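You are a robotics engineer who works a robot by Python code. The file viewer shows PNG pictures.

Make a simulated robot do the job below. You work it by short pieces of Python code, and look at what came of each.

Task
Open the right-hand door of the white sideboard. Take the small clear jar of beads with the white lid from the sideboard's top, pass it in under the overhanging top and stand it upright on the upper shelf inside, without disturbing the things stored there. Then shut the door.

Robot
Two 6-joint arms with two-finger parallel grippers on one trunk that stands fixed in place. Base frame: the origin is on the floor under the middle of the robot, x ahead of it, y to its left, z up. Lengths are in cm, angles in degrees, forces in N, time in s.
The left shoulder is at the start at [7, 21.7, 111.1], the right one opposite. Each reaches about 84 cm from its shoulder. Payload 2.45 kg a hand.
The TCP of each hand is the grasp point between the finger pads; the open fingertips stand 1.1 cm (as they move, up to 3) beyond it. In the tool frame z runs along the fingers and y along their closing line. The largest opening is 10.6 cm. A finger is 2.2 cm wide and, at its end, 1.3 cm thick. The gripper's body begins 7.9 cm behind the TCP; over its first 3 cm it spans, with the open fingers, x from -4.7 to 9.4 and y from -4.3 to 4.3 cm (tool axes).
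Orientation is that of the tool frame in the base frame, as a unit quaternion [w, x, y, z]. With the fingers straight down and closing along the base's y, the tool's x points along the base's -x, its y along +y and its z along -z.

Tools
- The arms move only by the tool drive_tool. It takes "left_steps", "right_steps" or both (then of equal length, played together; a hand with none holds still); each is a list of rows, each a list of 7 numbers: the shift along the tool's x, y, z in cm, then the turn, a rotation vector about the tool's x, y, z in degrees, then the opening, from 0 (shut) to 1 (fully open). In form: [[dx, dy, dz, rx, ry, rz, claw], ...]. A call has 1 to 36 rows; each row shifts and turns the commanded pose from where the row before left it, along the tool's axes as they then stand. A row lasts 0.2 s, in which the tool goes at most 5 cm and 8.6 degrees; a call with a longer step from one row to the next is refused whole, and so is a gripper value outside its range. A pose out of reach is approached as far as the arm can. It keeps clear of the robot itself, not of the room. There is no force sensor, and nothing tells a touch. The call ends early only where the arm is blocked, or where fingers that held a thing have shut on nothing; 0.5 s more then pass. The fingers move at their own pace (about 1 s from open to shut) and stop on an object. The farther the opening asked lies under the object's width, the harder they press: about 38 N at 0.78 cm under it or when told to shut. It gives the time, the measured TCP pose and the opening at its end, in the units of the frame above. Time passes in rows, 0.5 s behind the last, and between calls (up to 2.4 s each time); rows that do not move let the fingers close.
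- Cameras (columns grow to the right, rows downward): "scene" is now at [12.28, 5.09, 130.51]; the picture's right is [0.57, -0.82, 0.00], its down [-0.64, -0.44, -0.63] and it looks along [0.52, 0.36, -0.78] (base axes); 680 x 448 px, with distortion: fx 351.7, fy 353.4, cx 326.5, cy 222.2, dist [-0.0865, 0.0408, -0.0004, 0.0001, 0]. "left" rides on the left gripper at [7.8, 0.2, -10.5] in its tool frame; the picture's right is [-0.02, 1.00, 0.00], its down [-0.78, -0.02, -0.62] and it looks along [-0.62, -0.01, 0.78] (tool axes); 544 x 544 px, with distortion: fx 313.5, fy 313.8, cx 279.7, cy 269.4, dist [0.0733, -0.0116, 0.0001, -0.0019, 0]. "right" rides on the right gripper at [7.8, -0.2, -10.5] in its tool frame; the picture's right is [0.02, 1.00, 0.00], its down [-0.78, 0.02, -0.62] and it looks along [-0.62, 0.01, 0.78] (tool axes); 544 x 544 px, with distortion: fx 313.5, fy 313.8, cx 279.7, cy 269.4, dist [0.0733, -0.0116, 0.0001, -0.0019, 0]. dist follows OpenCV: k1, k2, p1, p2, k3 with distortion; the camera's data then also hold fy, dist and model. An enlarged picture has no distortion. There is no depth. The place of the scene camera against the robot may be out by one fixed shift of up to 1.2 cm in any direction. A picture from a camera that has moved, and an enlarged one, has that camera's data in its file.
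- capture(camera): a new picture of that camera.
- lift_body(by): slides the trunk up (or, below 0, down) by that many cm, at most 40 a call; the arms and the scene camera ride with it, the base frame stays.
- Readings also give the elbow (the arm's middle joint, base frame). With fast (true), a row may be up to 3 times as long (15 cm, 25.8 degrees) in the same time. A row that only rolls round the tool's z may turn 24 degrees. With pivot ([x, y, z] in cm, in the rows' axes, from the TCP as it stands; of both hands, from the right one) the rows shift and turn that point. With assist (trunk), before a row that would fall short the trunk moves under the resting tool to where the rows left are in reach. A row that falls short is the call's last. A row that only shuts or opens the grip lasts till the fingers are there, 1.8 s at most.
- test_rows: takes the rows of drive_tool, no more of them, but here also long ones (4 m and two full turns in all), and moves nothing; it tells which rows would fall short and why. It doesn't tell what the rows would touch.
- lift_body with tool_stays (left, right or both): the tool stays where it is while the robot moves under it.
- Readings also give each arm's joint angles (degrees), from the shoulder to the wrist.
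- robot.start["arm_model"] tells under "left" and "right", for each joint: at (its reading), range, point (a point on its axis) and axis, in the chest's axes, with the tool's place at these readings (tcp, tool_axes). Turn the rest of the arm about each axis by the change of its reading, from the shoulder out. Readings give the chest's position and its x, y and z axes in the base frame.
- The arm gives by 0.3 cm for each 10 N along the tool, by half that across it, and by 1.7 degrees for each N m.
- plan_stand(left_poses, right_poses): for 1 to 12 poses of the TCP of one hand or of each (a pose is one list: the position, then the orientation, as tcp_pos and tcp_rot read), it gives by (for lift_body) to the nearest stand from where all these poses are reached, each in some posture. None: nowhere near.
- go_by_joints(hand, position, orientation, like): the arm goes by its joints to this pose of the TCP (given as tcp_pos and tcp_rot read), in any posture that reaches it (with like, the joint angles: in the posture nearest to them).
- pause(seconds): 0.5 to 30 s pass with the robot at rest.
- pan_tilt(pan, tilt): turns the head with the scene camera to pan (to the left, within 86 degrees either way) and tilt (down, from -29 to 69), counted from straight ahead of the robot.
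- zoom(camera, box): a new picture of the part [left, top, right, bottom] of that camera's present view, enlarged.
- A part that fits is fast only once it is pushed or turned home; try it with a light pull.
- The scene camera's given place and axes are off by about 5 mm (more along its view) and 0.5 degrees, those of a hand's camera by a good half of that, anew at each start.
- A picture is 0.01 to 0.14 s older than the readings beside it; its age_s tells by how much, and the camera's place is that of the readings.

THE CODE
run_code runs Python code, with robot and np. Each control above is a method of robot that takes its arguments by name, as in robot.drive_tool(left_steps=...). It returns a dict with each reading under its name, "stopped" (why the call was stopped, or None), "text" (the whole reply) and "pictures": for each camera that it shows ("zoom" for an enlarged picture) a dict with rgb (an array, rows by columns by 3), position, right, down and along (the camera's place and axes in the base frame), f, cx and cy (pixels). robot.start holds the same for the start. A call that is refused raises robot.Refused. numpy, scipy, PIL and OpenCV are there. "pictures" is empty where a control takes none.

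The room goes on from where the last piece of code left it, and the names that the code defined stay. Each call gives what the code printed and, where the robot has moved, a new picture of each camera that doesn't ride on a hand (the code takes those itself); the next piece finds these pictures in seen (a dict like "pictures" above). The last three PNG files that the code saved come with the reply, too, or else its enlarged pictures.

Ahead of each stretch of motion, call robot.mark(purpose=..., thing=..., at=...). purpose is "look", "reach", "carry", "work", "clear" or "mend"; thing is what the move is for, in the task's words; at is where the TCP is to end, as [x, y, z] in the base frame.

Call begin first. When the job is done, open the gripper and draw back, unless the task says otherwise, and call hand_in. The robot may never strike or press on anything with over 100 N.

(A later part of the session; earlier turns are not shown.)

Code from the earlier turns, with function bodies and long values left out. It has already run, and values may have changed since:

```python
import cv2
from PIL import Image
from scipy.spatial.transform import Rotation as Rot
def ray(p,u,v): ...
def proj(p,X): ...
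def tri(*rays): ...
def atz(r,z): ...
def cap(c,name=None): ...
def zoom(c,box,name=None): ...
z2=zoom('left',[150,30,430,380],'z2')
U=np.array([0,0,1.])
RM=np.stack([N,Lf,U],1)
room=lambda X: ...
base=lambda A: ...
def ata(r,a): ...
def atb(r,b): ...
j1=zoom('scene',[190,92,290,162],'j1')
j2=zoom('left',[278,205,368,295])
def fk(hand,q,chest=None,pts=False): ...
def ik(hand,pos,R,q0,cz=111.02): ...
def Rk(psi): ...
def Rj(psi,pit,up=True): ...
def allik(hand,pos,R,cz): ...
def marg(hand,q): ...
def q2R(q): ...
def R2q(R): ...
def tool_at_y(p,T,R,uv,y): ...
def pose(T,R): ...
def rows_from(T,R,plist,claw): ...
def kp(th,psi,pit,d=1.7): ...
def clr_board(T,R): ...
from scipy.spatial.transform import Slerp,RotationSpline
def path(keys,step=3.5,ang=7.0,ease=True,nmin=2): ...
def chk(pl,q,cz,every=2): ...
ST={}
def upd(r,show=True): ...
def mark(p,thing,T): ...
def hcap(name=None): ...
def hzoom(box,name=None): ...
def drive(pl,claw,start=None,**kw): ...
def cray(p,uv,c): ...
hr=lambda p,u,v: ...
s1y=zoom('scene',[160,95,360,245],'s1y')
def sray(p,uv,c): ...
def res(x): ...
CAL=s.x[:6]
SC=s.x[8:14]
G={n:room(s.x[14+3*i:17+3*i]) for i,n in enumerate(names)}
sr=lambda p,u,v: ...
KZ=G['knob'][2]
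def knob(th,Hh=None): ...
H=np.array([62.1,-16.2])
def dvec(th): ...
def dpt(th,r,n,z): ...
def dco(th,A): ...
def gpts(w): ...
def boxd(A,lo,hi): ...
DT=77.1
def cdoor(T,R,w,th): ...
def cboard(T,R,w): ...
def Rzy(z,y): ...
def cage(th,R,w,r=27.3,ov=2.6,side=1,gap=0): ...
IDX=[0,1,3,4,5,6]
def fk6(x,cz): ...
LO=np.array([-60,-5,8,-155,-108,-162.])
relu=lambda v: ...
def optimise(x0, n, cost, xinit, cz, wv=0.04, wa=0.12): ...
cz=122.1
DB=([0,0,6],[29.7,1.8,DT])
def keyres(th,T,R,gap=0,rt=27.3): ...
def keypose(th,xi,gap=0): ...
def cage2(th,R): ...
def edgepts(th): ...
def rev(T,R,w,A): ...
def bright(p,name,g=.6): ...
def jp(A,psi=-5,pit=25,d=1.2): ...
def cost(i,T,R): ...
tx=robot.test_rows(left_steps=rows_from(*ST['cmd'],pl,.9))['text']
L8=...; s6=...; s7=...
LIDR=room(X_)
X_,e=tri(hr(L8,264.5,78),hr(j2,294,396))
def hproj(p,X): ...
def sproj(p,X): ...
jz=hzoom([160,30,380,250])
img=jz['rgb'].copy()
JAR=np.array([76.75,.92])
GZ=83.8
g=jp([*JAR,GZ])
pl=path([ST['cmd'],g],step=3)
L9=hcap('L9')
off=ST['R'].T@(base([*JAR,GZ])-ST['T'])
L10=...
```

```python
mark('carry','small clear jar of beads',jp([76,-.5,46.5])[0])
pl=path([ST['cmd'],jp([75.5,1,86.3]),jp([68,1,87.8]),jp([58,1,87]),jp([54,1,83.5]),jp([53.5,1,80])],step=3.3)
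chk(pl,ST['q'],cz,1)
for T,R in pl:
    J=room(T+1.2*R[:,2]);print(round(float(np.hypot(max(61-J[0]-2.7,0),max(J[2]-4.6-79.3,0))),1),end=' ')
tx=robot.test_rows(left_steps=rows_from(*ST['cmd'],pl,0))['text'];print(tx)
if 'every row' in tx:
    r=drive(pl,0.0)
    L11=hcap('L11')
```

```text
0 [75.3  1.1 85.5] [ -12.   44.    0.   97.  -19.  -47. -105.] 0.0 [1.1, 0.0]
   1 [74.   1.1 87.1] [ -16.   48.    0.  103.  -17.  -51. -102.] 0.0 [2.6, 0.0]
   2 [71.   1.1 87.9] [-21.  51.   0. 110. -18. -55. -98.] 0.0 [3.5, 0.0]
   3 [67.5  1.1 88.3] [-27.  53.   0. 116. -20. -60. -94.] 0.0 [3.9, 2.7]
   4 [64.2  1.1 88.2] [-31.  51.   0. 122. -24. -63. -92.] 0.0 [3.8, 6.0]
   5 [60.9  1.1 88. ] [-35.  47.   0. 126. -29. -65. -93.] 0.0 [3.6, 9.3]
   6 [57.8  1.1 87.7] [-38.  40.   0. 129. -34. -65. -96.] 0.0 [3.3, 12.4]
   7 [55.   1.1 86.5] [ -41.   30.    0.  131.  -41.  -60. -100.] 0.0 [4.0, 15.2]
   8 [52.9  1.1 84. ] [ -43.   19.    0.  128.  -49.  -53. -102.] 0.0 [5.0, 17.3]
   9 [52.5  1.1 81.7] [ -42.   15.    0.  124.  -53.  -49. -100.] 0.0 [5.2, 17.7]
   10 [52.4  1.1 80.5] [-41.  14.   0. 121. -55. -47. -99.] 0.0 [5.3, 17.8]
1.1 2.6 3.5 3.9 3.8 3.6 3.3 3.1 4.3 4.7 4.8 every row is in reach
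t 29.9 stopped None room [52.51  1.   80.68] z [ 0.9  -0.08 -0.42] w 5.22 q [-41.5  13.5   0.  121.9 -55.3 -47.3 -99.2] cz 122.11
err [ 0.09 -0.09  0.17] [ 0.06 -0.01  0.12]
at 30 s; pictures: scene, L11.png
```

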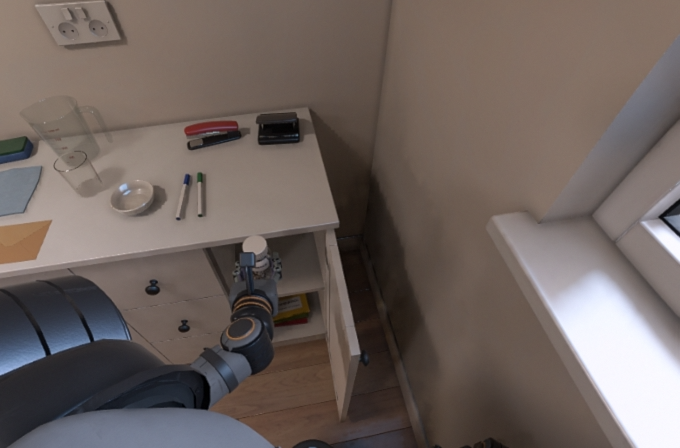

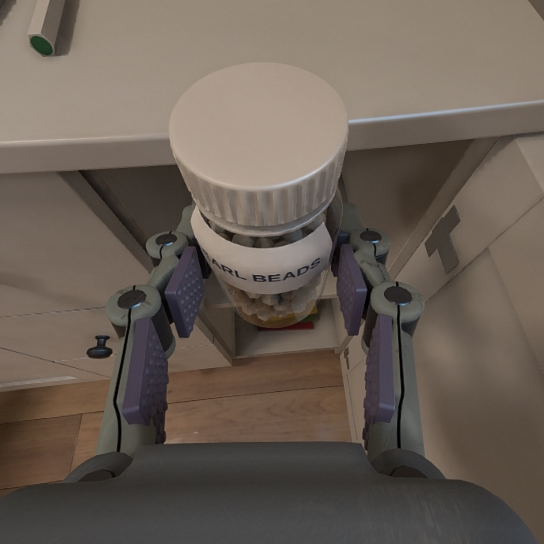

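```python
print('top edge',[room(ata(hr(L11,*uv),60.95)) for uv in [(20,142),(150,136),(400,117),(530,102)]])
print('pen',room(tri(hr(L11,41,45),hr(z2,365,145),sr(s7,140,351))[0]))
L11z=hzoom([170,240,370,400])
r=robot.lift_body(by=-23);upd(r);ST['cmd']=(ST['cmd'][0]-23*U,ST['cmd'][1]);print(room(ST['cmd'][0]),r['right_tcp_pos'])
L12=hcap('L12');s8=zoom('scene',[150,150,400,350]);bright(s8,'s8')
```

```text
top edge [array([60.95, 13.15, 79.86]), array([60.95,  6.72, 79.82]), array([60.95, -6.83, 79.73]), array([ 60.95, -13.74,  79.77])]
pen [68.17 13.22 80.39]
t 33.2 stopped None room [52.31  1.02 57.72] z [ 0.9  -0.08 -0.42] w 5.22 q [-41.6  13.4   0.  121.9 -55.4 -47.3 -99.3] cz 99.09
[52.42  1.09 57.51] [31.39, -15.44, 29.34]
at 33 s; pictures: scene, L12.png, s8.png
```

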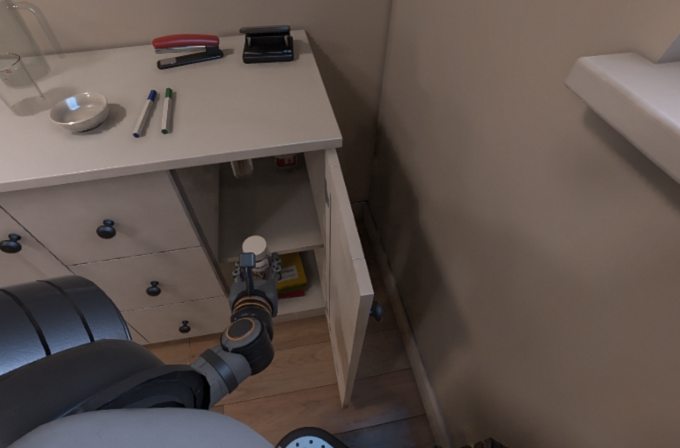

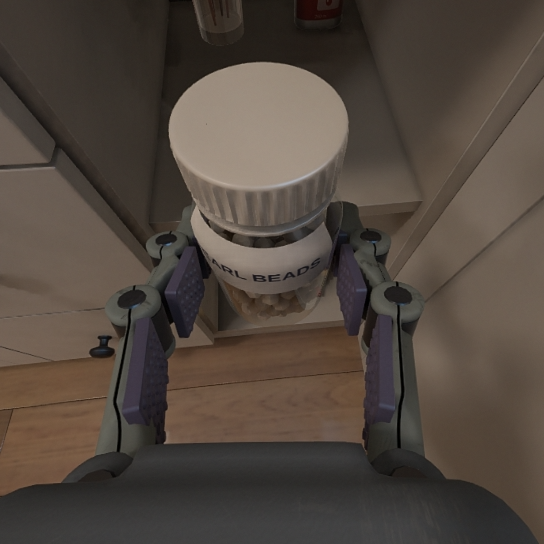

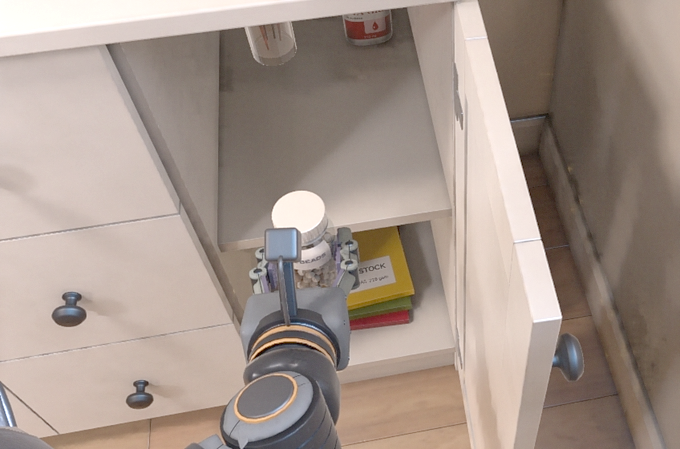

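```python
hz=hzoom([330,140,450,260]);bright(hz,'hz')
hz2=hzoom([110,170,210,270]);bright(hz2,'hz2')
for nm,rs in dict(R=[hr(L12,421,200),sr(s8,451,207),sr(s6,503,182)],L=[hr(L12,148,222),sr(s8,219,244),sr(s6,246,224)],item=[hr(L12,223,46),sr(s8,275,66)],item2=[hr(L12,318,31),sr(s8,369,47)]).items():
    X_,e=tri(*rs);print(nm,room(X_),e)
for z in (42,42.5,43,43.5,44): print(z,room(atz(hr(L12,421,200),z)),room(atz(hr(L12,148,222),z)),room(atz(hr(L12,223,46),z)))
bright(L11z,'L11z')
```

```text
R [ 65.14 -14.39  43.35] [0.11, 0.09, 0.14]
L [64.87 12.28 44.11] [0.09, 0.14, 0.05]
item [93.13  4.79 43.53] [0.04, 0.04]
item2 [94.01 -8.23 43.93] [0.05, 0.05]
42 [ 66.26 -15.17  42.  ] [66.57 13.3  42.  ] [95.96  4.98 42.  ]
42.5 [ 65.88 -14.86  42.5 ] [66.19 13.07 42.5 ] [95.03  4.91 42.5 ]
43 [ 65.51 -14.56  43.  ] [65.81 12.84 43.  ] [94.1   4.83 43.  ]
43.5 [ 65.14 -14.26  43.5 ] [65.43 12.61 43.5 ] [93.18  4.76 43.5 ]
44 [ 64.76 -13.96  44.  ] [65.06 12.38 44.  ] [92.25  4.68 44.  ]
at 33 s; pictures: hz.png, hz2.png, L11z.png
```

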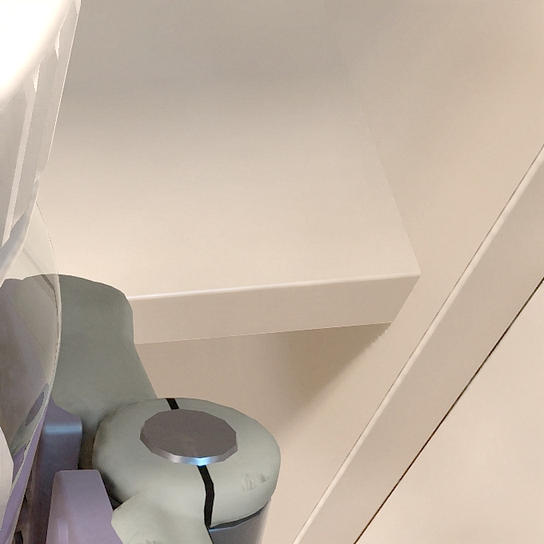

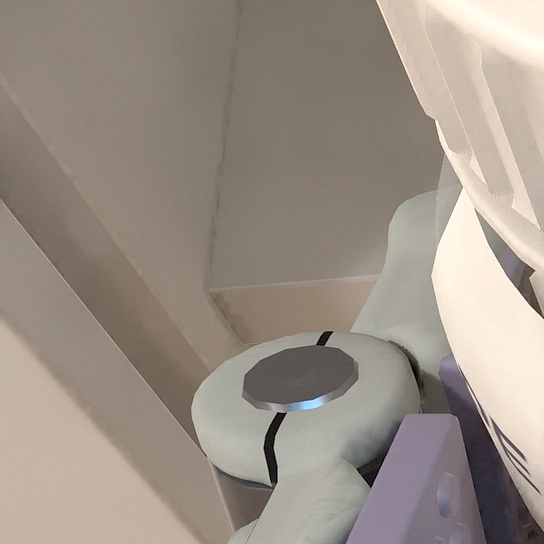

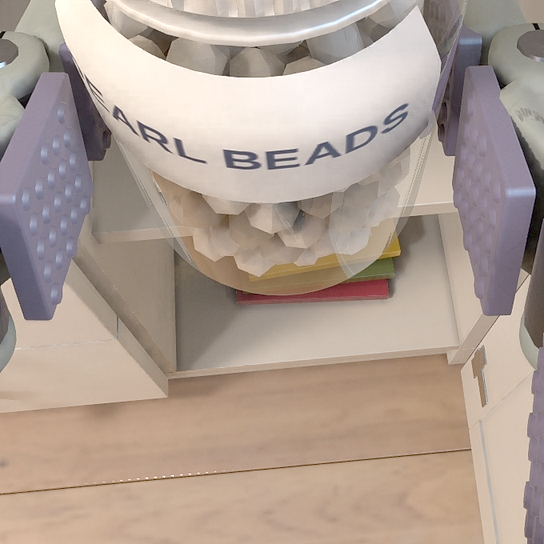

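```python
ZS=43.4;dzj=GZ-79.6
tgt=[77,-.3,ZS+dzj]
pl=path([ST['cmd'],jp([62,.5,53]),jp([73,-.1,51]),jp([77,-.3,ZS+dzj+1.7])],step=3.3)
chk(pl,ST['q'],ST['cz'],2)
tx=robot.test_rows(left_steps=rows_from(*ST['cmd'],pl,0))['text'];print(tx)
if 'every row' in tx:
    mark('carry','small clear jar of beads',jp(tgt)[0])
    r=drive(pl,0.0)
    L13=hcap();bright(L13,'L13');s9=zoom('scene',[190,150,340,270]);bright(s9,'s9')
```

```text
0 [53.3  1.  56.9] [-40.  15.   0. 119. -54. -47. -98.] 0.0 [4.3, 16.9]
   2 [58.1  0.8 54.5] [-32.  20.   0. 110. -51. -46. -96.] 0.0 [0.0, 12.1]
   4 [63.9  0.4 52.9] [-23.  24.   0.  99. -46. -42. -95.] 0.0 [0.0, 6.4]
   6 [70.   0.1 52. ] [-13.  26.   0.  87. -43. -37. -96.] 0.0 [0.0, 0.5]
   8 [75.  -0.2 50.3] [ -3.  26.   0.  72. -45. -30. -95.] 0.0 [0.0, 0.0]
   9 [75.9 -0.2 49.8] [ -1.  26.   0.  68. -46. -28. -94.] 0.0 [0.0, 0.7]
every row is in reach
t 35.7 stopped None room [75.72 -0.28 50.02] z [ 0.9  -0.08 -0.42] w 5.22 q [ -1.2  26.1   0.   70.1 -45.2 -29.4 -95.1] cz 99.2
err [-0.19 -0.07  0.21] [ 0.03 -0.06 -0.03]
at 36 s; pictures: scene, L13.png, s9.png
```

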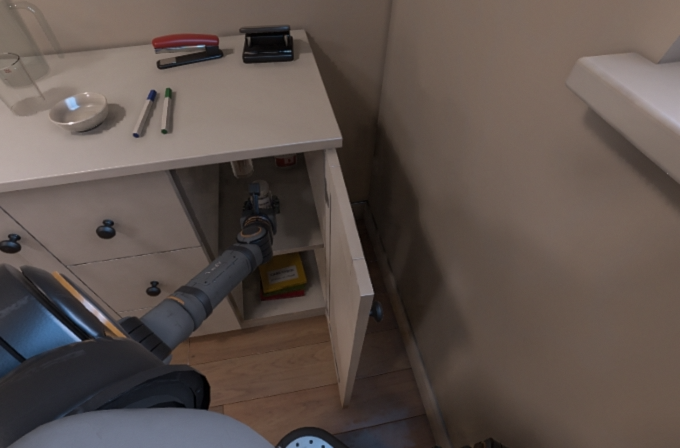

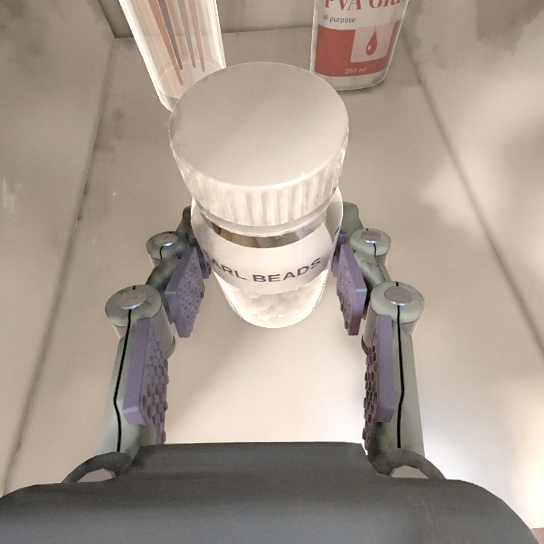

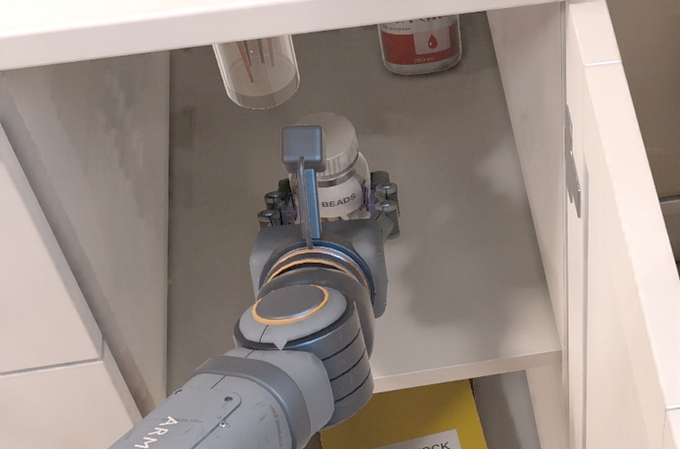

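```python
for z in (42.6,43,43.4,43.8):
    l=[room(atz(hr(L13,*uv),z))[1] for uv in [(18,447),(55,305),(97,130)]];rr=[room(atz(hr(L13,*uv),z))[1] for uv in [(524,308),(465,183),(420,82)]]
    wl=room(atz(hr(hz2,209,289),z))[1];wr=room(atz(hr(hz,421,273),z))[1]
    sl_=room(atz(sr(s9,168,250),z))[1];sr_=room(atz(sr(s9,561,350),z))[1]
    print(z,np.round(l,2),np.round(rr,2),'width L13',round(np.mean(l)-np.mean(rr),2),'L12',round(wl-wr,2),'scene',round(sl_-sr_,2))
X_,e=tri(hr(L13,349,90),hr(L12,318,30),sr(s9,424,73));print(room(X_),e)
print([room(atz(hr(L13,535,527),z)) for z in (43,43.4)])
```

```text
42.6 [13.02 13.06 12.88] [-15.16 -15.2  -15.18] width L13 28.17 L12 27.91 scene 27.23
43 [12.73 12.77 12.59] [-14.85 -14.88 -14.86] width L13 27.56 L12 27.49 scene 27.08
43.4 [12.45 12.48 12.31] [-14.53 -14.56 -14.55] width L13 26.96 L12 27.06 scene 26.94
43.8 [12.16 12.19 12.02] [-14.21 -14.25 -14.23] width L13 26.35 L12 26.64 scene 26.79
[94.93 -8.44 43.51] [0.07, 0.11, 0.08]
[array([ 65.12, -10.77,  43.  ]), array([ 65.22, -10.54,  43.4 ])]
at 36 s; pictures: none, as the robot has not moved
```

```python
Tn,Rn=ST['cmd']
pl=[(Tn-U*d,Rn) for d in (.7,1.35,1.75,2.0,2.2)]
r=drive(pl,0.0)
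L14=hcap();bright(L14,'L14')
def shift(a,b,box):
    f=lambda p: cv2.GaussianBlur(cv2.cvtColor(p['rgb'],cv2.COLOR_RGB2GRAY).astype(np.float32),(0,0),1)[box[1]:box[3],box[0]:box[2]]
    w=np.eye(2,3,dtype=np.float32);return cv2.findTransformECC(f(a),f(b),w,cv2.MOTION_TRANSLATION)[1][:,2]
print(shift(L13,L14,[215,250,325,295]),shift(L13,L14,[200,165,330,230]))
```

```text
t 37.1 stopped None room [75.93 -0.23 47.64] z [ 0.9  -0.08 -0.42] w 5.22 q [  1.8  24.1   0.   62.5 -54.2 -26.  -87.7] cz 99.11
err [ 0.01 -0.02  0.03] [ 0.11  0.12 -0.03]
[0.09 0.03] [0.06 0.01]
at 37 s; pictures: scene, L14.png
```

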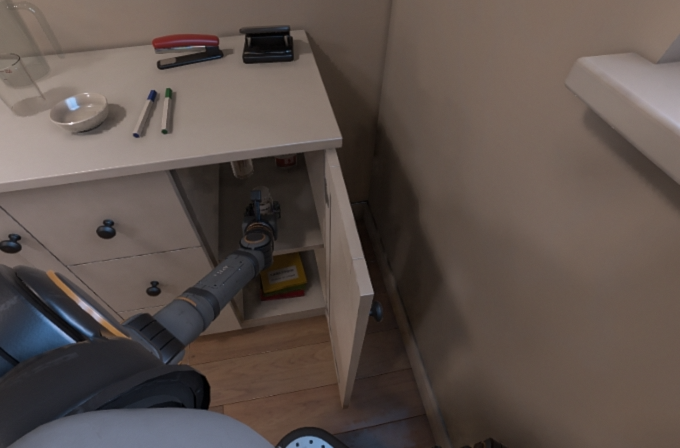

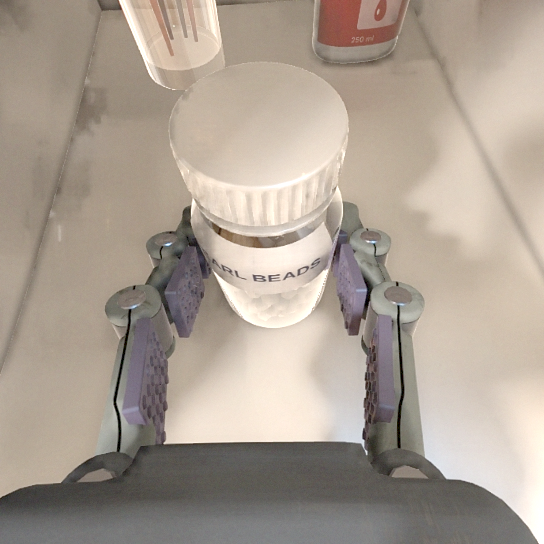

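```python
def darkline(p,uv0,uv1,n=25,hw=8):
    g=cv2.GaussianBlur(cv2.cvtColor(p['rgb'],cv2.COLOR_RGB2GRAY).astype(np.float32),(0,0),1.2);out=[]
    for s in np.linspace(0,1,n):
        u,v=np.array(uv0)*(1-s)+np.array(uv1)*s;v=int(round(v));u=int(round(u));lo=max(u-hw,0);row=g[v,lo:u+hw+1];row=row-np.linspace(row[0],row[-1],len(row));i=int(np.clip(row.argmin(),1,len(row)-2))
        out.append((lo+i+.5*(row[i-1]-row[i+1])/(row[i-1]-2*row[i]+row[i+1]+1e-9),v))
    return out
ln={'13':(L13,darkline(L13,(18,447),(97,130)),darkline(L13,(524,308),(420,82))),'14':(L14,darkline(L14,(12,335),(85,80)),darkline(L14,(530,275),(440,65)))}
for z in (42.2,42.6,43,43.4):
    print(z,{k:[round(float(np.median([room(atz(hr(p,*uv),z))[1] for uv in L])),2) for L in (l,r_)] for k,(p,l,r_) in ln.items()})
print('glue',room(tri(hr(L13,349,90),hr(L14,352,63),hr(L12,318,30))[0]))
print('drop',room(tri(hr(L13,371,47),hr(L14,380,13),sr(s9,432,42))[0]))
print('pen end',room(tri(hr(L11,41,45),hr(z2,365,145))[0]))
print('green cap',room(tri(hr(L8,106,155),hr(L10,38,206))[0]),room(tri(hr(L8,102,191),hr(L10,28,261))[0]))
print('punch',room(tri(hr(L8,398,80),hr(L10,446,97))[0]),room(tri(hr(L8,398,80),hr(L10,446,97),sr(s7,541,57))[0]))
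print('jar bottom',room(tri(hr(L8,273,234),hr(L9,275,327))[0]))
print('lid',room(tri(hr(L8,264.5,78),hr(L9,261,120))[0]))
hz=hzoom([190,250,360,400]);Image.fromarray(np.clip(hz['rgb']*2.,0,255).astype(np.uint8)).save('hz.png')
```

```text
42.2 {'13': [13.34, -15.5], '14': [13.56, -15.58]}
42.6 {'13': [13.05, -15.18], '14': [13.23, -15.22]}
43 {'13': [12.76, -14.86], '14': [12.9, -14.85]}
43.4 {'13': [12.47, -14.55], '14': [12.56, -14.49]}
glue [94.59 -8.23 43.71]
drop [95.02 -9.51 46.57]
pen end [68.21 13.23 80.44]
green cap [82.11 13.7  81.06] [78.88 13.82 80.57]
punch [ 87.42 -11.08  81.72] [ 89.4  -12.25  80.25]
jar bottom [73.9   1.14 80.21]
lid [76.55  0.92 89.91]
at 37 s; pictures: hz.png
```

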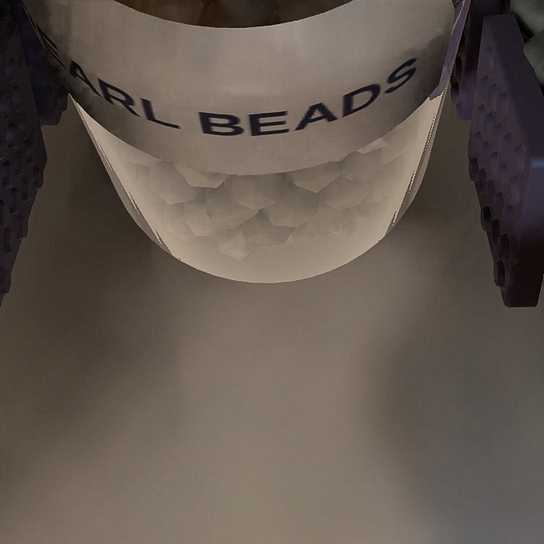

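```python
Tn,Rn=ST['cmd']
r=drive([(Tn-U*.25,Rn)],0.0)
L15=hcap()
print(shift(L14,L15,[215,250,325,295]),shift(L14,L15,[200,165,330,230]),shift(L14,L15,[305,0,420,70]))
```

```text
t 37.5 stopped None room [75.93 -0.24 47.64] z [ 0.9  -0.08 -0.42] w 5.22 q [  1.9  24.1   0.   62.3 -54.3 -25.9 -87.7] cz 99.12
err [ 0.01 -0.04  0.28] [-0.03  0.1   0.19]
[0.02 0.01] [ 0.02 -0.03] [-0.04 -0.25]
at 37 s; pictures: scene
```

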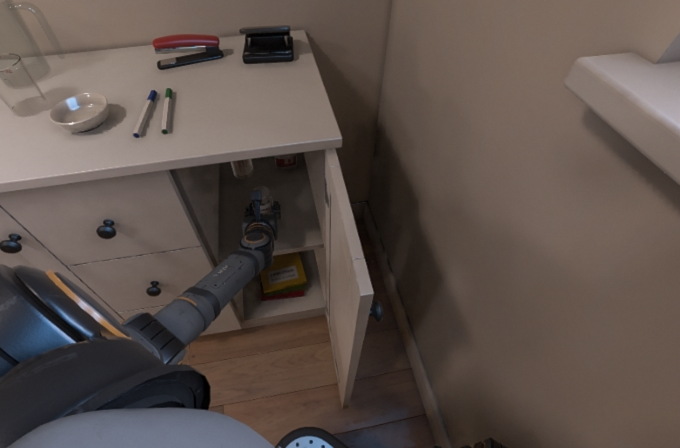

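```python
Tn,Rn=ST['cmd'];h=(Tn+U*.25,Rn)
out=(base([51,-1,59]),Rj(-5,30))
pl=path([h,(h[0]-8*Rn[:,2],Rn),out],step=3.6)
tx=robot.test_rows(left_steps=rows_from(*ST['cmd'],[h,h,h]+pl,.85))['text'];print(tx)
if 'every row' in tx:
    mark('clear','small clear jar of beads',out[0])
    r=drive([(Tn+U*.15,Rn),h,h]+pl,[.55,.85,.85]+[.85]*len(pl))
    L16=hcap();bright(L16,'L16');s10=zoom('scene',[190,150,340,270]);bright(s10,'s10')
```

```text
every row is in reach
t 40.9 stopped None room [50.89 -1.19 58.88] z [ 0.86 -0.07 -0.5 ] w 8.98 q [ -40.2    7.1    0.   127.1  -47.3  -49.8 -113.8] cz 99.1
err [-0.11 -0.19 -0.12] [ 0.03 -0.13  0.23]
at 41 s; pictures: scene, L16.png, s10.png
```

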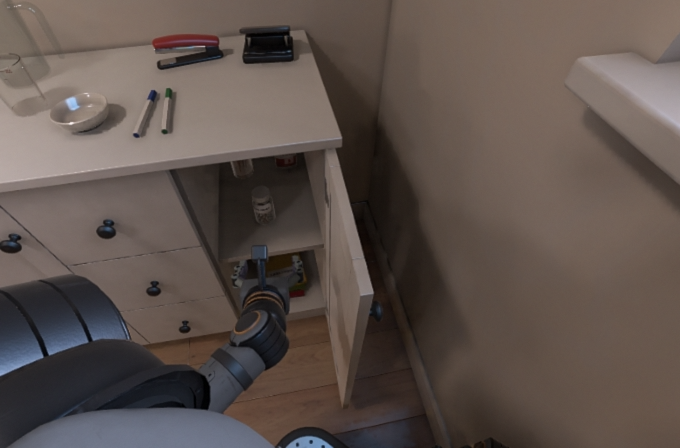

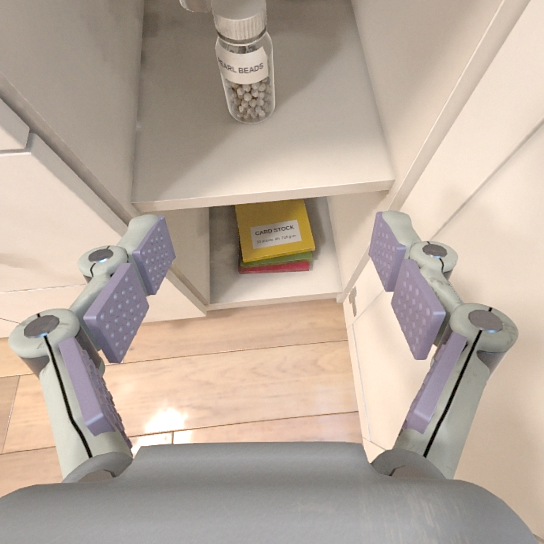

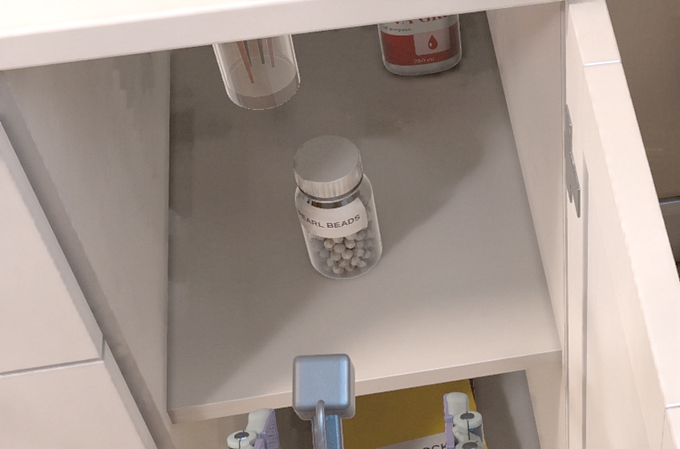

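```python
A=room(atz(sr(s8,561,319),DT));print('door corner',A,np.degrees(np.arctan2(H[0]-A[0],A[1]-H[1])))
H=np.array([62.22,-16.15]);TH=88.4;cz=124.1;W=9.0;Pp=gpts(W);zt=Pp[:,2].max()
fr=(Pp[:,1]>0)&(Pp[:,2]>-6);fl=(Pp[:,1]<0)&(Pp[:,2]>-6);tipr=np.array([0,W/2+.4,zt])
KB_=([25.2,-3.2,KZ-1.8],[28.8,-1.5,KZ+1.8]);TOPB=([60.95,-17.5,77.5],[108,80,79.8]);BODY=([62.2,13.7,5],[108,80,78])
thc=[88.4,87.5,85.5,82,77.5,72.5,67,61.5,56,50.5,45,39.5,34,28.5,23.5,19,15,11.5,8.5,6,4,2.5,1.3,.5,0]
gaps=[1.5]+[0]*(len(thc)-1)
slc=Slerp([0,30,60,88.4],Rot.from_matrix([Rj(18,38),Rj(10,52),Rj(-3,68),Rzy([.1,-.2,-.97],[0,-1,.2])]))
def revd(T,R,A):
    Q=(A@RM.T-T)@R;Qa=Q.copy();Qa[:,1]=abs(Q[:,1])
    return np.array([boxd(Qa,[-1.3,0,-8],[1.3,W/2+2.8,zt-6.3]).min(),boxd(Q,[-4.7,-4.5,-25],[4.7,4.5,-7.9]).min(),boxd(Q,[-1.2,-W/2-2.2,zt-6.5],[1.2,-W/2,zt]).min()])
def push(th,gap=0):
    R=slc(max(th,0)).as_matrix();zz=np.interp(th,[0,40,88],[73.4,74.2,74.3])
    T=base(dpt(th,26.7,-1,zz))-R@tipr
    D=dco(th,room(T+Pp[fr]@R.T));D=D[(D[:,2]<DT+.1)&(D[:,0]<29.8)]
    return T+base(dvec(th)[1])*(-gap-D[:,1].max()),R
pl_c=[push(t,g_) for t,g_ in zip(thc,gaps)]
q=np.array([-24,0,0,130,10,-90,-135.])
for t,(T,R) in zip(thc,pl_c):
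    q,e=ik('left',T,R,q,cz);A=room(T+Pp@R.T)
    if t==88.4: qs=q
    print(t,room(T).round(1),q.round(0),round(e,2),'rev',revd(T,R,edgepts(t)).round(1),'knob',boxd(dco(t,A),*KB_).min().round(1),'top',boxd(A,*TOPB).min().round(1),'body',boxd(A[fl],*BODY).min().round(1))
start=(ST['cmd'][0]+25*U,ST['cmd'][1])
c0=pl_c[0]
pl_d=path([start,(base([42,-8,84.3]),Rj(-8,58)),(c0[0]+base([.8,.6,5.8]),c0[1]),c0],step=3.3)
q=ST['q']
for T,R in pl_d:
    q,e=ik('left',T,R,q,cz);print(room(T).round(1),q.round(0),round(e,2),cdoor(T,R,W,TH),cboard(T,R,W))
print([cboard(ST['cmd'][0]+d*U,ST['cmd'][1],W) for d in range(0,26,4)],[cdoor(ST['cmd'][0]+d*U,ST['cmd'][1],W,TH)[0] for d in range(0,26,4)])
```

```text
door corner [ 32.28 -15.07  77.1 ] 87.82269050939209
88.4 [ 35.3 -12.7  75. ] [ -26.  -15.    0.  120.   -7.  -82. -142.] 0.0 rev [2.5 5.7 5.1] knob 6.9 top 17.4 body 32.0
87.5 [ 35.3 -10.8  75. ] [ -29.  -11.    0.  123.   -5.  -81. -140.] 0.0 rev [2.8 6.  6.5] knob 6.9 top 17.5 body 31.0
85.5 [35.4 -9.8 75.1] [ -30.  -11.    0.  124.   -6.  -81. -141.] 0.0 rev [2.8 6.  6.5] knob 6.9 top 17.7 body 30.5
82 [35.5 -8.2 75.2] [ -33.  -10.    0.  126.   -7.  -79. -141.] 0.0 rev [2.7 6.  6.4] knob 6.9 top 18.1 body 29.8
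77.5 [35.8 -6.1 75.3] [ -36.   -8.    0.  127.   -8.  -77. -140.] 0.0 rev [2.7 6.  6.3] knob 6.8 top 18.4 body 28.6
72.5 [36.3 -3.8 75.5] [ -39.   -5.    0.  129.  -10.  -75. -138.] 0.0 rev [2.7 6.  6.2] knob 6.8 top 18.7 body 27.0
67 [37.  -1.4 75.6] [ -42.   -1.    0.  130.  -11.  -73. -136.] 0.0 rev [2.7 6.  6. ] knob 6.7 top 18.8 body 25.2
61.5 [38.   0.8 75.8] [ -45.    4.    0.  131.  -12.  -71. -132.] 0.0 rev [2.8 6.1 5.8] knob 6.6 top 18.7 body 23.4
56 [39.   3.  75.8] [ -47.   10.    0.  131.  -13.  -69. -124.] 0.0 rev [2.9 6.2 5.5] knob 6.6 top 18.6 body 21.9
50.5 [40.2  5.  75.8] [ -50.   17.    0.  131.  -14.  -67. -116.] 0.0 rev [3.  6.3 5.3] knob 6.5 top 18.2 body 20.6
45 [41.5  6.9 75.7] [ -52.   23.    0.  130.  -15.  -66. -107.] 0.0 rev [3.2 6.5 5.3] knob 6.4 top 17.5 body 19.3
39.5 [43.1  8.6 75.7] [-53.  28.   0. 128. -17. -65. -98.] 0.0 rev [3.4 6.7 5.3] knob 6.4 top 15.7 body 17.8
34 [44.8 10.1 75.5] [-53.  32.   0. 126. -18. -64. -91.] 0.0 rev [3.6 6.9 5.5] knob 6.2 top 13.7 body 16.2
28.5 [46.7 11.5 75.3] [-52.  36.   0. 124. -20. -64. -86.] 0.0 rev [3.9 7.1 5.7] knob 6.1 top 11.6 body 14.4
23.5 [48.7 12.5 75.2] [-51.  39.   0. 121. -20. -64. -82.] 0.0 rev [4.2 7.3 6. ] knob 5.9 top 9.6 body 12.5
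19 [50.5 13.3 75. ] [-50.  40.   0. 119. -21. -64. -80.] 0.0 rev [4.4 7.5 6.3] knob 5.8 top 7.8 body 10.8
15 [52.2 13.9 74.9] [-48.  41.   0. 116. -21. -64. -78.] 0.0 rev [4.7 7.7 6.4] knob 5.7 top 6.2 body 9.2
11.5 [53.6 14.3 74.8] [-46.  41.   0. 114. -22. -63. -78.] 0.0 rev [4.7 7.8 6.5] knob 5.6 top 5.0 body 7.8
8.5 [54.9 14.5 74.7] [-44.  40.   0. 112. -23. -63. -78.] 0.0 rev [4.6 7.9 6.5] knob 5.5 top 4.0 body 6.6
6 [55.9 14.6 74.6] [-42.  40.   0. 110. -24. -63. -78.] 0.0 rev [4.6 7.9 6.6] knob 5.5 top 3.3 body 5.6
4 [56.8 14.7 74.6] [-41.  39.   0. 108. -24. -63. -78.] 0.0 rev [4.5 7.9 6.7] knob 5.4 top 2.7 body 4.8
2.5 [57.4 14.8 74.5] [-40.  39.   0. 107. -25. -62. -78.] 0.0 rev [4.4 7.9 6.8] knob 5.4 top 2.3 body 4.2
1.3 [57.9 14.8 74.5] [-39.  39.   0. 106. -25. -62. -78.] 0.0 rev [4.4 7.9 6.8] knob 5.4 top 1.9 body 3.7
0.5 [58.3 14.8 74.5] [-38.  38.   0. 105. -26. -62. -78.] 0.0 rev [4.3 7.9 6.9] knob 5.3 top 1.7 body 3.4
0 [58.5 14.8 74.4] [-38.  38.   0. 105. -26. -62. -78.] 0.0 rev [4.3 7.9 6.9] knob 5.3 top 1.5 body 3.2
[50.1 -1.7 84.1] [ -40.    4.    0.  128.  -44.  -51. -119.] 0.0 (8.24, 21.95) 9.71
[48.3 -3.2 84.2] [ -39.   -3.    0.  131.  -40.  -53. -130.] 0.0 (7.15, 20.71) 11.28
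[46.  -5.  84.3] [ -38.  -14.    0.  134.  -36.  -56. -144.] 0.0 (6.03, 18.74) 13.31
[43.9 -6.6 84.3] [ -36.  -23.    0.  135.  -34.  -61. -155.] 0.0 (5.37, 17.23) 15.22
[42.  -8.  84.3] [ -32.  -23.    0.  135.  -30.  -71. -158.] 0.8 (5.17, 16.21) 16.95
[40.3 -9.2 84.1] [ -30.  -23.    0.  136.  -26.  -78. -158.] 1.02 (5.2, 15.69) 18.69
[ 38.7 -10.3  83.4] [ -28.  -23.    0.  135.  -23.  -83. -155.] 0.9 (4.81, 15.07) 20.43
[ 37.3 -11.3  82.4] [ -27.  -23.    0.  133.  -19.  -87. -152.] 0.35 (4.13, 14.21) 21.36
[ 36.3 -12.   81.2] [ -25.  -18.    0.  131.  -12.  -92. -146.] 0.0 (3.4, 13.2) 19.92
[ 35.7 -12.5  79. ] [ -26.  -16.    0.  127.   -9.  -89. -144.] 0.0 (2.14, 11.17) 18.93
[ 35.4 -12.7  76.3] [ -26.  -15.    0.  123.   -8.  -84. -142.] 0.0 (1.67, 8.46) 18.06
[ 35.3 -12.7  75. ] [ -26.  -15.    0.  120.   -7.  -82. -142.] 0.0 (1.46, 7.1) 17.7
[12.5, 12.5, 12.5, 9.79, 7.89, 7.58, 8.48] [5.96, 5.96, 5.96, 5.96, 6.0, 6.75, 8.27]
at 41 s; pictures: none, as the robot has not moved
```

```python
slc=Slerp([0,30,60,88.4],Rot.from_matrix([Rj(17,37),Rj(8,52),Rzy([.34,-.14,-.93],[-.05,-1,.13]),Rzy([.06,-.35,-.93],[0,-.93,.35])]))
pl_c=[push(t,g_) for t,g_ in zip(thc,gaps)]
q=np.array([-24,0,0,130,10,-90,-135.])
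for i,(t,(T,R)) in enumerate(zip(thc,pl_c)):
    q,e=ik('left',T,R,q,cz);A=room(T+Pp@R.T)
    if i==0: qs=q
    if i%3==0: print(t,room(T).round(1),q.round(0),round(e,2),'rev',revd(T,R,edgepts(t)).round(1),'knob',boxd(dco(t,A),*KB_).min().round(1),'top',boxd(A,*TOPB).min().round(1),'body',boxd(A[fl],*BODY).min().round(1))
c0=pl_c[0];x0=ik('left',*start,ST['q'],cz)[0][IDX];n=11;need=[3]*7+[2.3,1.9,1.5,1.3];LO[1]=-5
def cost(i,T,R):
    A=dco(TH,room(T+Pp@R.T));tp=dco(TH,room(T+R@tipr))
    o=[relu(need[i]-boxd(A,*DB))[Pp[:,2]>-3]*2]
    if i==6:o+=[(tp[1:]-[.8,80.6])*2]
    if i==8:o+=[(tp[1:]-[-2.6,77.6])*2]
    if i==n-1: o+=[(T-c0[0])*20,Rot.from_matrix(R@c0[1].T).as_rotvec()*300]
    return np.concatenate(o)
xv=ik('left',c0[0]+base([1,2,6]),c0[1],qs,cz)[0][IDX]
xi=np.array([[np.interp(s,[0,.68,1],[x0[j],xv[j],qs[IDX][j]]) for j in range(6)] for s in np.arange(1,n+1)/n])
X,c=optimise(x0,n,cost,xi,cz);print(c)
pl_d=[fk6(x,cz) for x in X];pl_d[-1]=c0
for x,(T,R) in zip(X,pl_d): print(room(T).round(1),x.round(0),cdoor(T,R,W,TH),revd(T,R,edgepts(TH)).round(1),dco(TH,room(T+R@tipr)).round(1))
rw=np.array(rows_from(*start,pl_d+pl_c[1:],.85));print(len(rw),np.linalg.norm(rw[:,:3],axis=1).max(),np.linalg.norm(rw[:,3:6],axis=1).max())
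mark('reach','edge of the right-hand door',c0[0])
r=robot.lift_body(by=25);upd(r);ST['cmd']=start;print(room(start[0]))
print(robot.test_rows(left_steps=rw.tolist())['text'])
L17=hcap();bright(L17,'L17')
```

```text
88.4 [ 35.3 -13.2  74.2] [ -28.   -5.    0.  120.    9.  -75. -138.] 0.0 rev [1.9 5.1 4.3] knob 6.9 top 16.6 body 31.8
82 [35.5 -8.6 74.4] [ -35.    1.    0.  125.    8.  -72. -135.] 0.0 rev [2.3 5.5 5.5] knob 6.8 top 17.3 body 29.6
67 [37.  -1.5 74.9] [ -45.   12.    0.  130.    2.  -66. -126.] 0.0 rev [2.4 5.7 5.6] knob 6.7 top 17.9 body 25.4
50.5 [40.2  5.1 75.3] [ -53.   26.    0.  131.   -8.  -61. -107.] 0.0 rev [2.8 6.1 5.3] knob 6.5 top 17.6 body 20.5
34 [44.9 10.2 75.4] [-54.  36.   0. 126. -17. -62. -89.] 0.0 rev [3.5 6.8 5.5] knob 6.2 top 13.8 body 15.9
19 [50.6 13.4 75. ] [-51.  41.   0. 118. -21. -62. -79.] 0.0 rev [4.4 7.5 6.2] knob 5.8 top 7.8 body 10.5
8.5 [55.  14.6 74.7] [-45.  41.   0. 111. -24. -62. -77.] 0.0 rev [4.7 7.9 6.5] knob 5.5 top 4.0 body 6.4
2.5 [57.5 14.8 74.5] [-40.  39.   0. 107. -26. -61. -78.] 0.0 rev [4.5 8.  6.7] knob 5.4 top 2.3 body 4.0
0 [58.6 14.8 74.4] [-38.  38.   0. 105. -28. -61. -78.] 0.0 rev [4.4 8.  6.9] knob 5.3 top 1.6 body 3.0
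0.26530797572431786
[50.3 -1.6 83.5] [ -39.    7.  128.  -41.  -53. -115.] (8.16, 22.2) [10.  10.9 17.3] [11.   9.3 82.9]
[49.4 -2.5 83. ] [ -38.    6.  129.  -34.  -56. -116.] (7.31, 21.59) [ 9.9 10.6 16.1] [11.8  8.4 82.6]
[48.4 -3.6 82.6] [ -37.    5.  130.  -28.  -59. -117.] (6.34, 20.45) [ 9.7 10.4 14.7] [12.7  7.2 82.3]
[47.3 -4.9 82.2] [ -35.    4.  131.  -23.  -62. -119.] (5.37, 19.22) [ 9.7 10.2 13.1] [13.8  5.9 82.1]
[46.1 -6.4 81.8] [ -34.    2.  131.  -17.  -64. -121.] (4.53, 17.94) [ 9.5 10.2 11.3] [15.   4.3 81.8]
[44.7 -8.  81.2] [ -33.    1.  131.  -12.  -67. -123.] (3.71, 16.45) [ 9.  10.   9.5] [16.3  2.7 81.3]
[43.2 -9.8 80.4] [ -31.   -1.  130.   -7.  -68. -126.] (2.97, 14.76) [8.  9.5 7.5] [17.9  0.8 80.6]
[ 41.2 -11.8  79.2] [ -30.   -3.  127.   -2.  -70. -128.] (2.29, 12.61) [6.5 8.5 5.5] [20.  -1.3 79.5]
[ 38.9 -13.   77.3] [ -29.   -5.  124.    2.  -71. -132.] (2.1, 10.06) [4.6 7.  5. ] [22.5 -2.6 77.6]
[ 37.1 -13.2  75.6] [ -29.   -5.  122.    6.  -73. -135.] (1.82, 8.58) [3.1 6.  5.1] [24.6 -2.9 75.9]
[ 35.3 -13.2  74.2] [ -28.   -5.  120.    9.  -75. -138.] (1.38, 7.08) [1.9 5.1 4.3] [26.7 -3.  74.3]
35 3.1821675840663786 6.607225525649798
t 44.6 stopped None room [50.94 -1.04 83.75] z [ 0.86 -0.08 -0.5 ] w 8.98 q [ -40.2    6.9    0.   127.   -47.4  -49.6 -113.8] cz 124.05
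[51. -1. 84.]
every row is in reach
at 45 s; pictures: scene, L17.png
```

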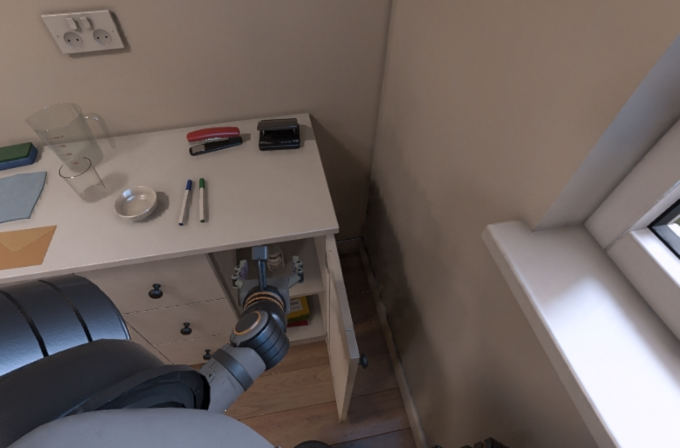

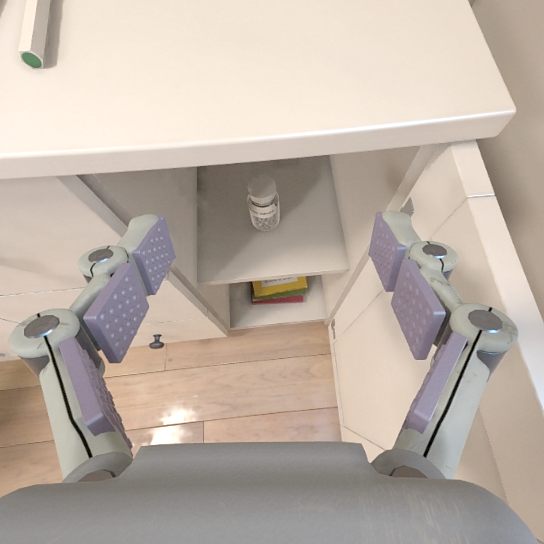

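```python
r=drive(pl_d,.85)
L18=hcap('L18')
if r['stopped'] is None and np.linalg.norm(ST['T']-c0[0])<.6:
    mark('work','right-hand door',pl_c[-1][0])
    mid=((pl_c[0][0]+pl_c[1][0])/2,pl_c[0][1])
    r=drive([mid]+pl_c[1:],.85)
    L19=hcap();bright(L19,'L19');s11=zoom('scene',[170,220,370,380],'s11')
```

```text
t 48.0 stopped None room [ 35.25 -13.33  73.96] z [ 0.06 -0.35 -0.93] w 8.98 q [ -28.3   -5.4    0.   119.7    8.2  -74.7 -138.2] cz 124.05
err [-0.09 -0.13 -0.2 ] [-0.06  0.09 -0.15]
t 53.8 stopped None room [58.42 14.89 74.04] z [ 0.76  0.23 -0.6 ] w 8.98 q [-38.3  37.8   0.  104.9 -27.8 -61.2 -77.6] cz 124.03
err [-0.17  0.05 -0.38] [-0.05 -0.17  0.04]
at 54 s; pictures: scene, L18.png, L19.png, s11.png
```

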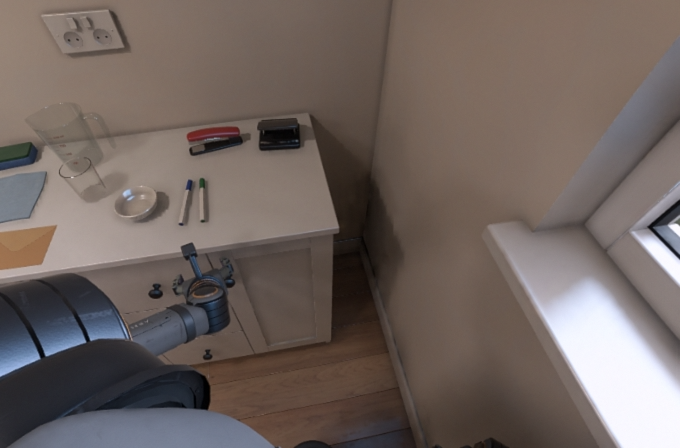

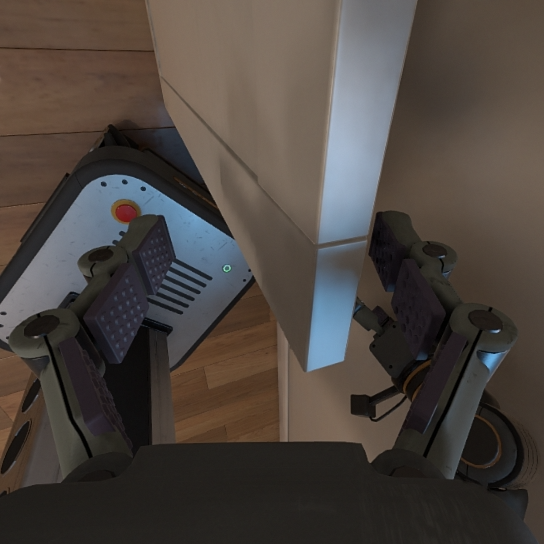

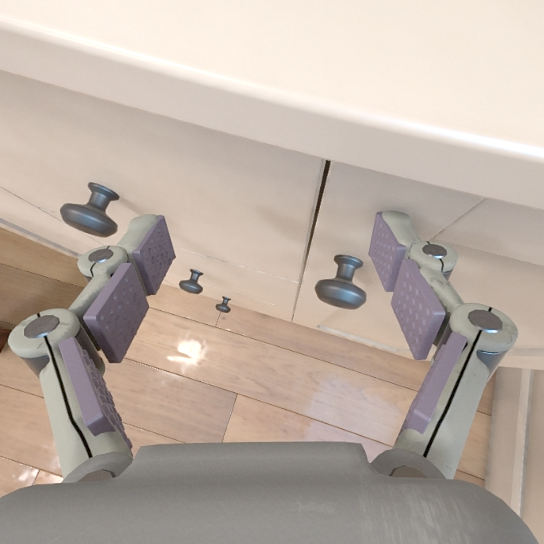

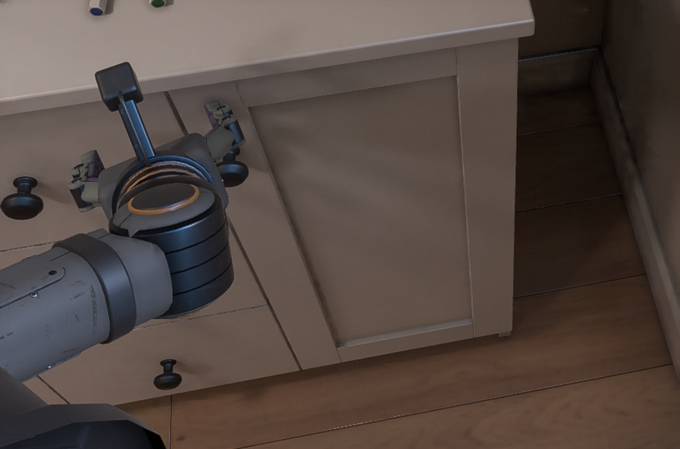

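```python
kn=room(atz(hr(L19,341,293.5),KZ));print(kn,G['knob'],'drawer knob',room(atz(hr(L19,89,219),KZ)))
if kn[0]>G['knob'][0]-.2:
    Tn,Rn=ST['cmd'];out=(Tn+base([-10,-6,1]),Rj(12,37))
    pl=path([(Tn,Rn),out],step=3.3)
    tx=robot.test_rows(left_steps=rows_from(Tn,Rn,pl,1))['text'];print(tx)
    if 'every row' in tx:
        mark('clear','right-hand door',out[0])
        r=drive(pl,[.85]+[1.0]*(len(pl)-1))
        L20=hcap();bright(L20,'L20');s12=zoom('scene',[170,220,370,380],'s12')
        print(hproj(L20,base(G['knob'])),sproj(s12,base(G['knob'])))
```

```text
[59.76 10.62 65.41] [59.81 10.76 65.41] drawer knob [60.   29.   65.41]
every row is in reach
t 56.1 stopped None room [48.29  8.87 75.28] z [ 0.78  0.16 -0.6 ] w 10.59 q [-44.5  13.6   0.  116.6 -47.2 -58.3 -89.9] cz 124.03
err [-0.3   0.03 -0.14] [-0.15  0.1  -0.09]
[[281.72 155.22]] [[229.16 173.57]]
at 56 s; pictures: scene, L20.png, s12.png
```

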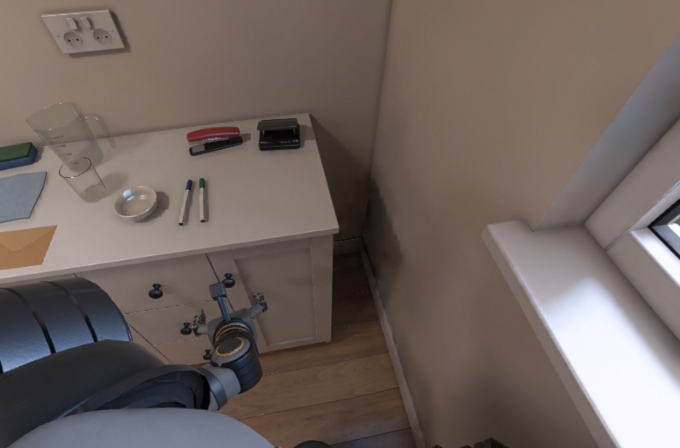

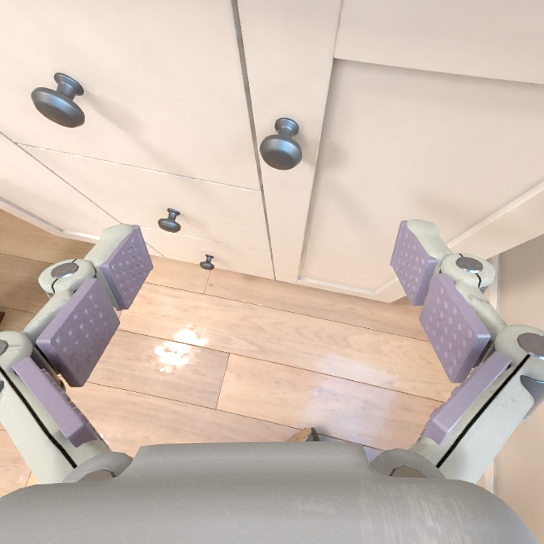

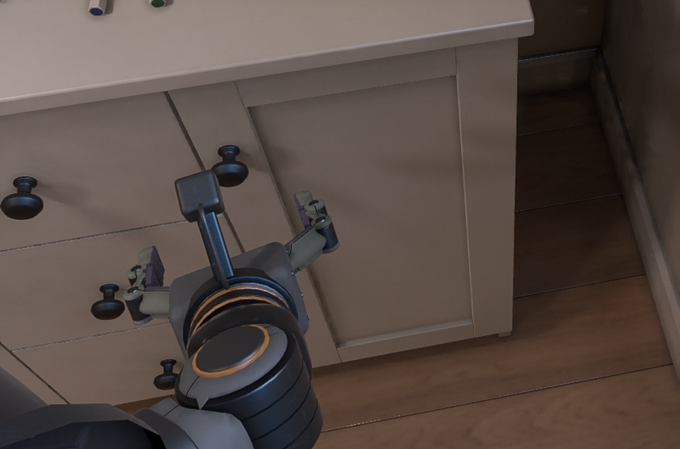

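Request:
hand_in()

```text
Handed in.
```

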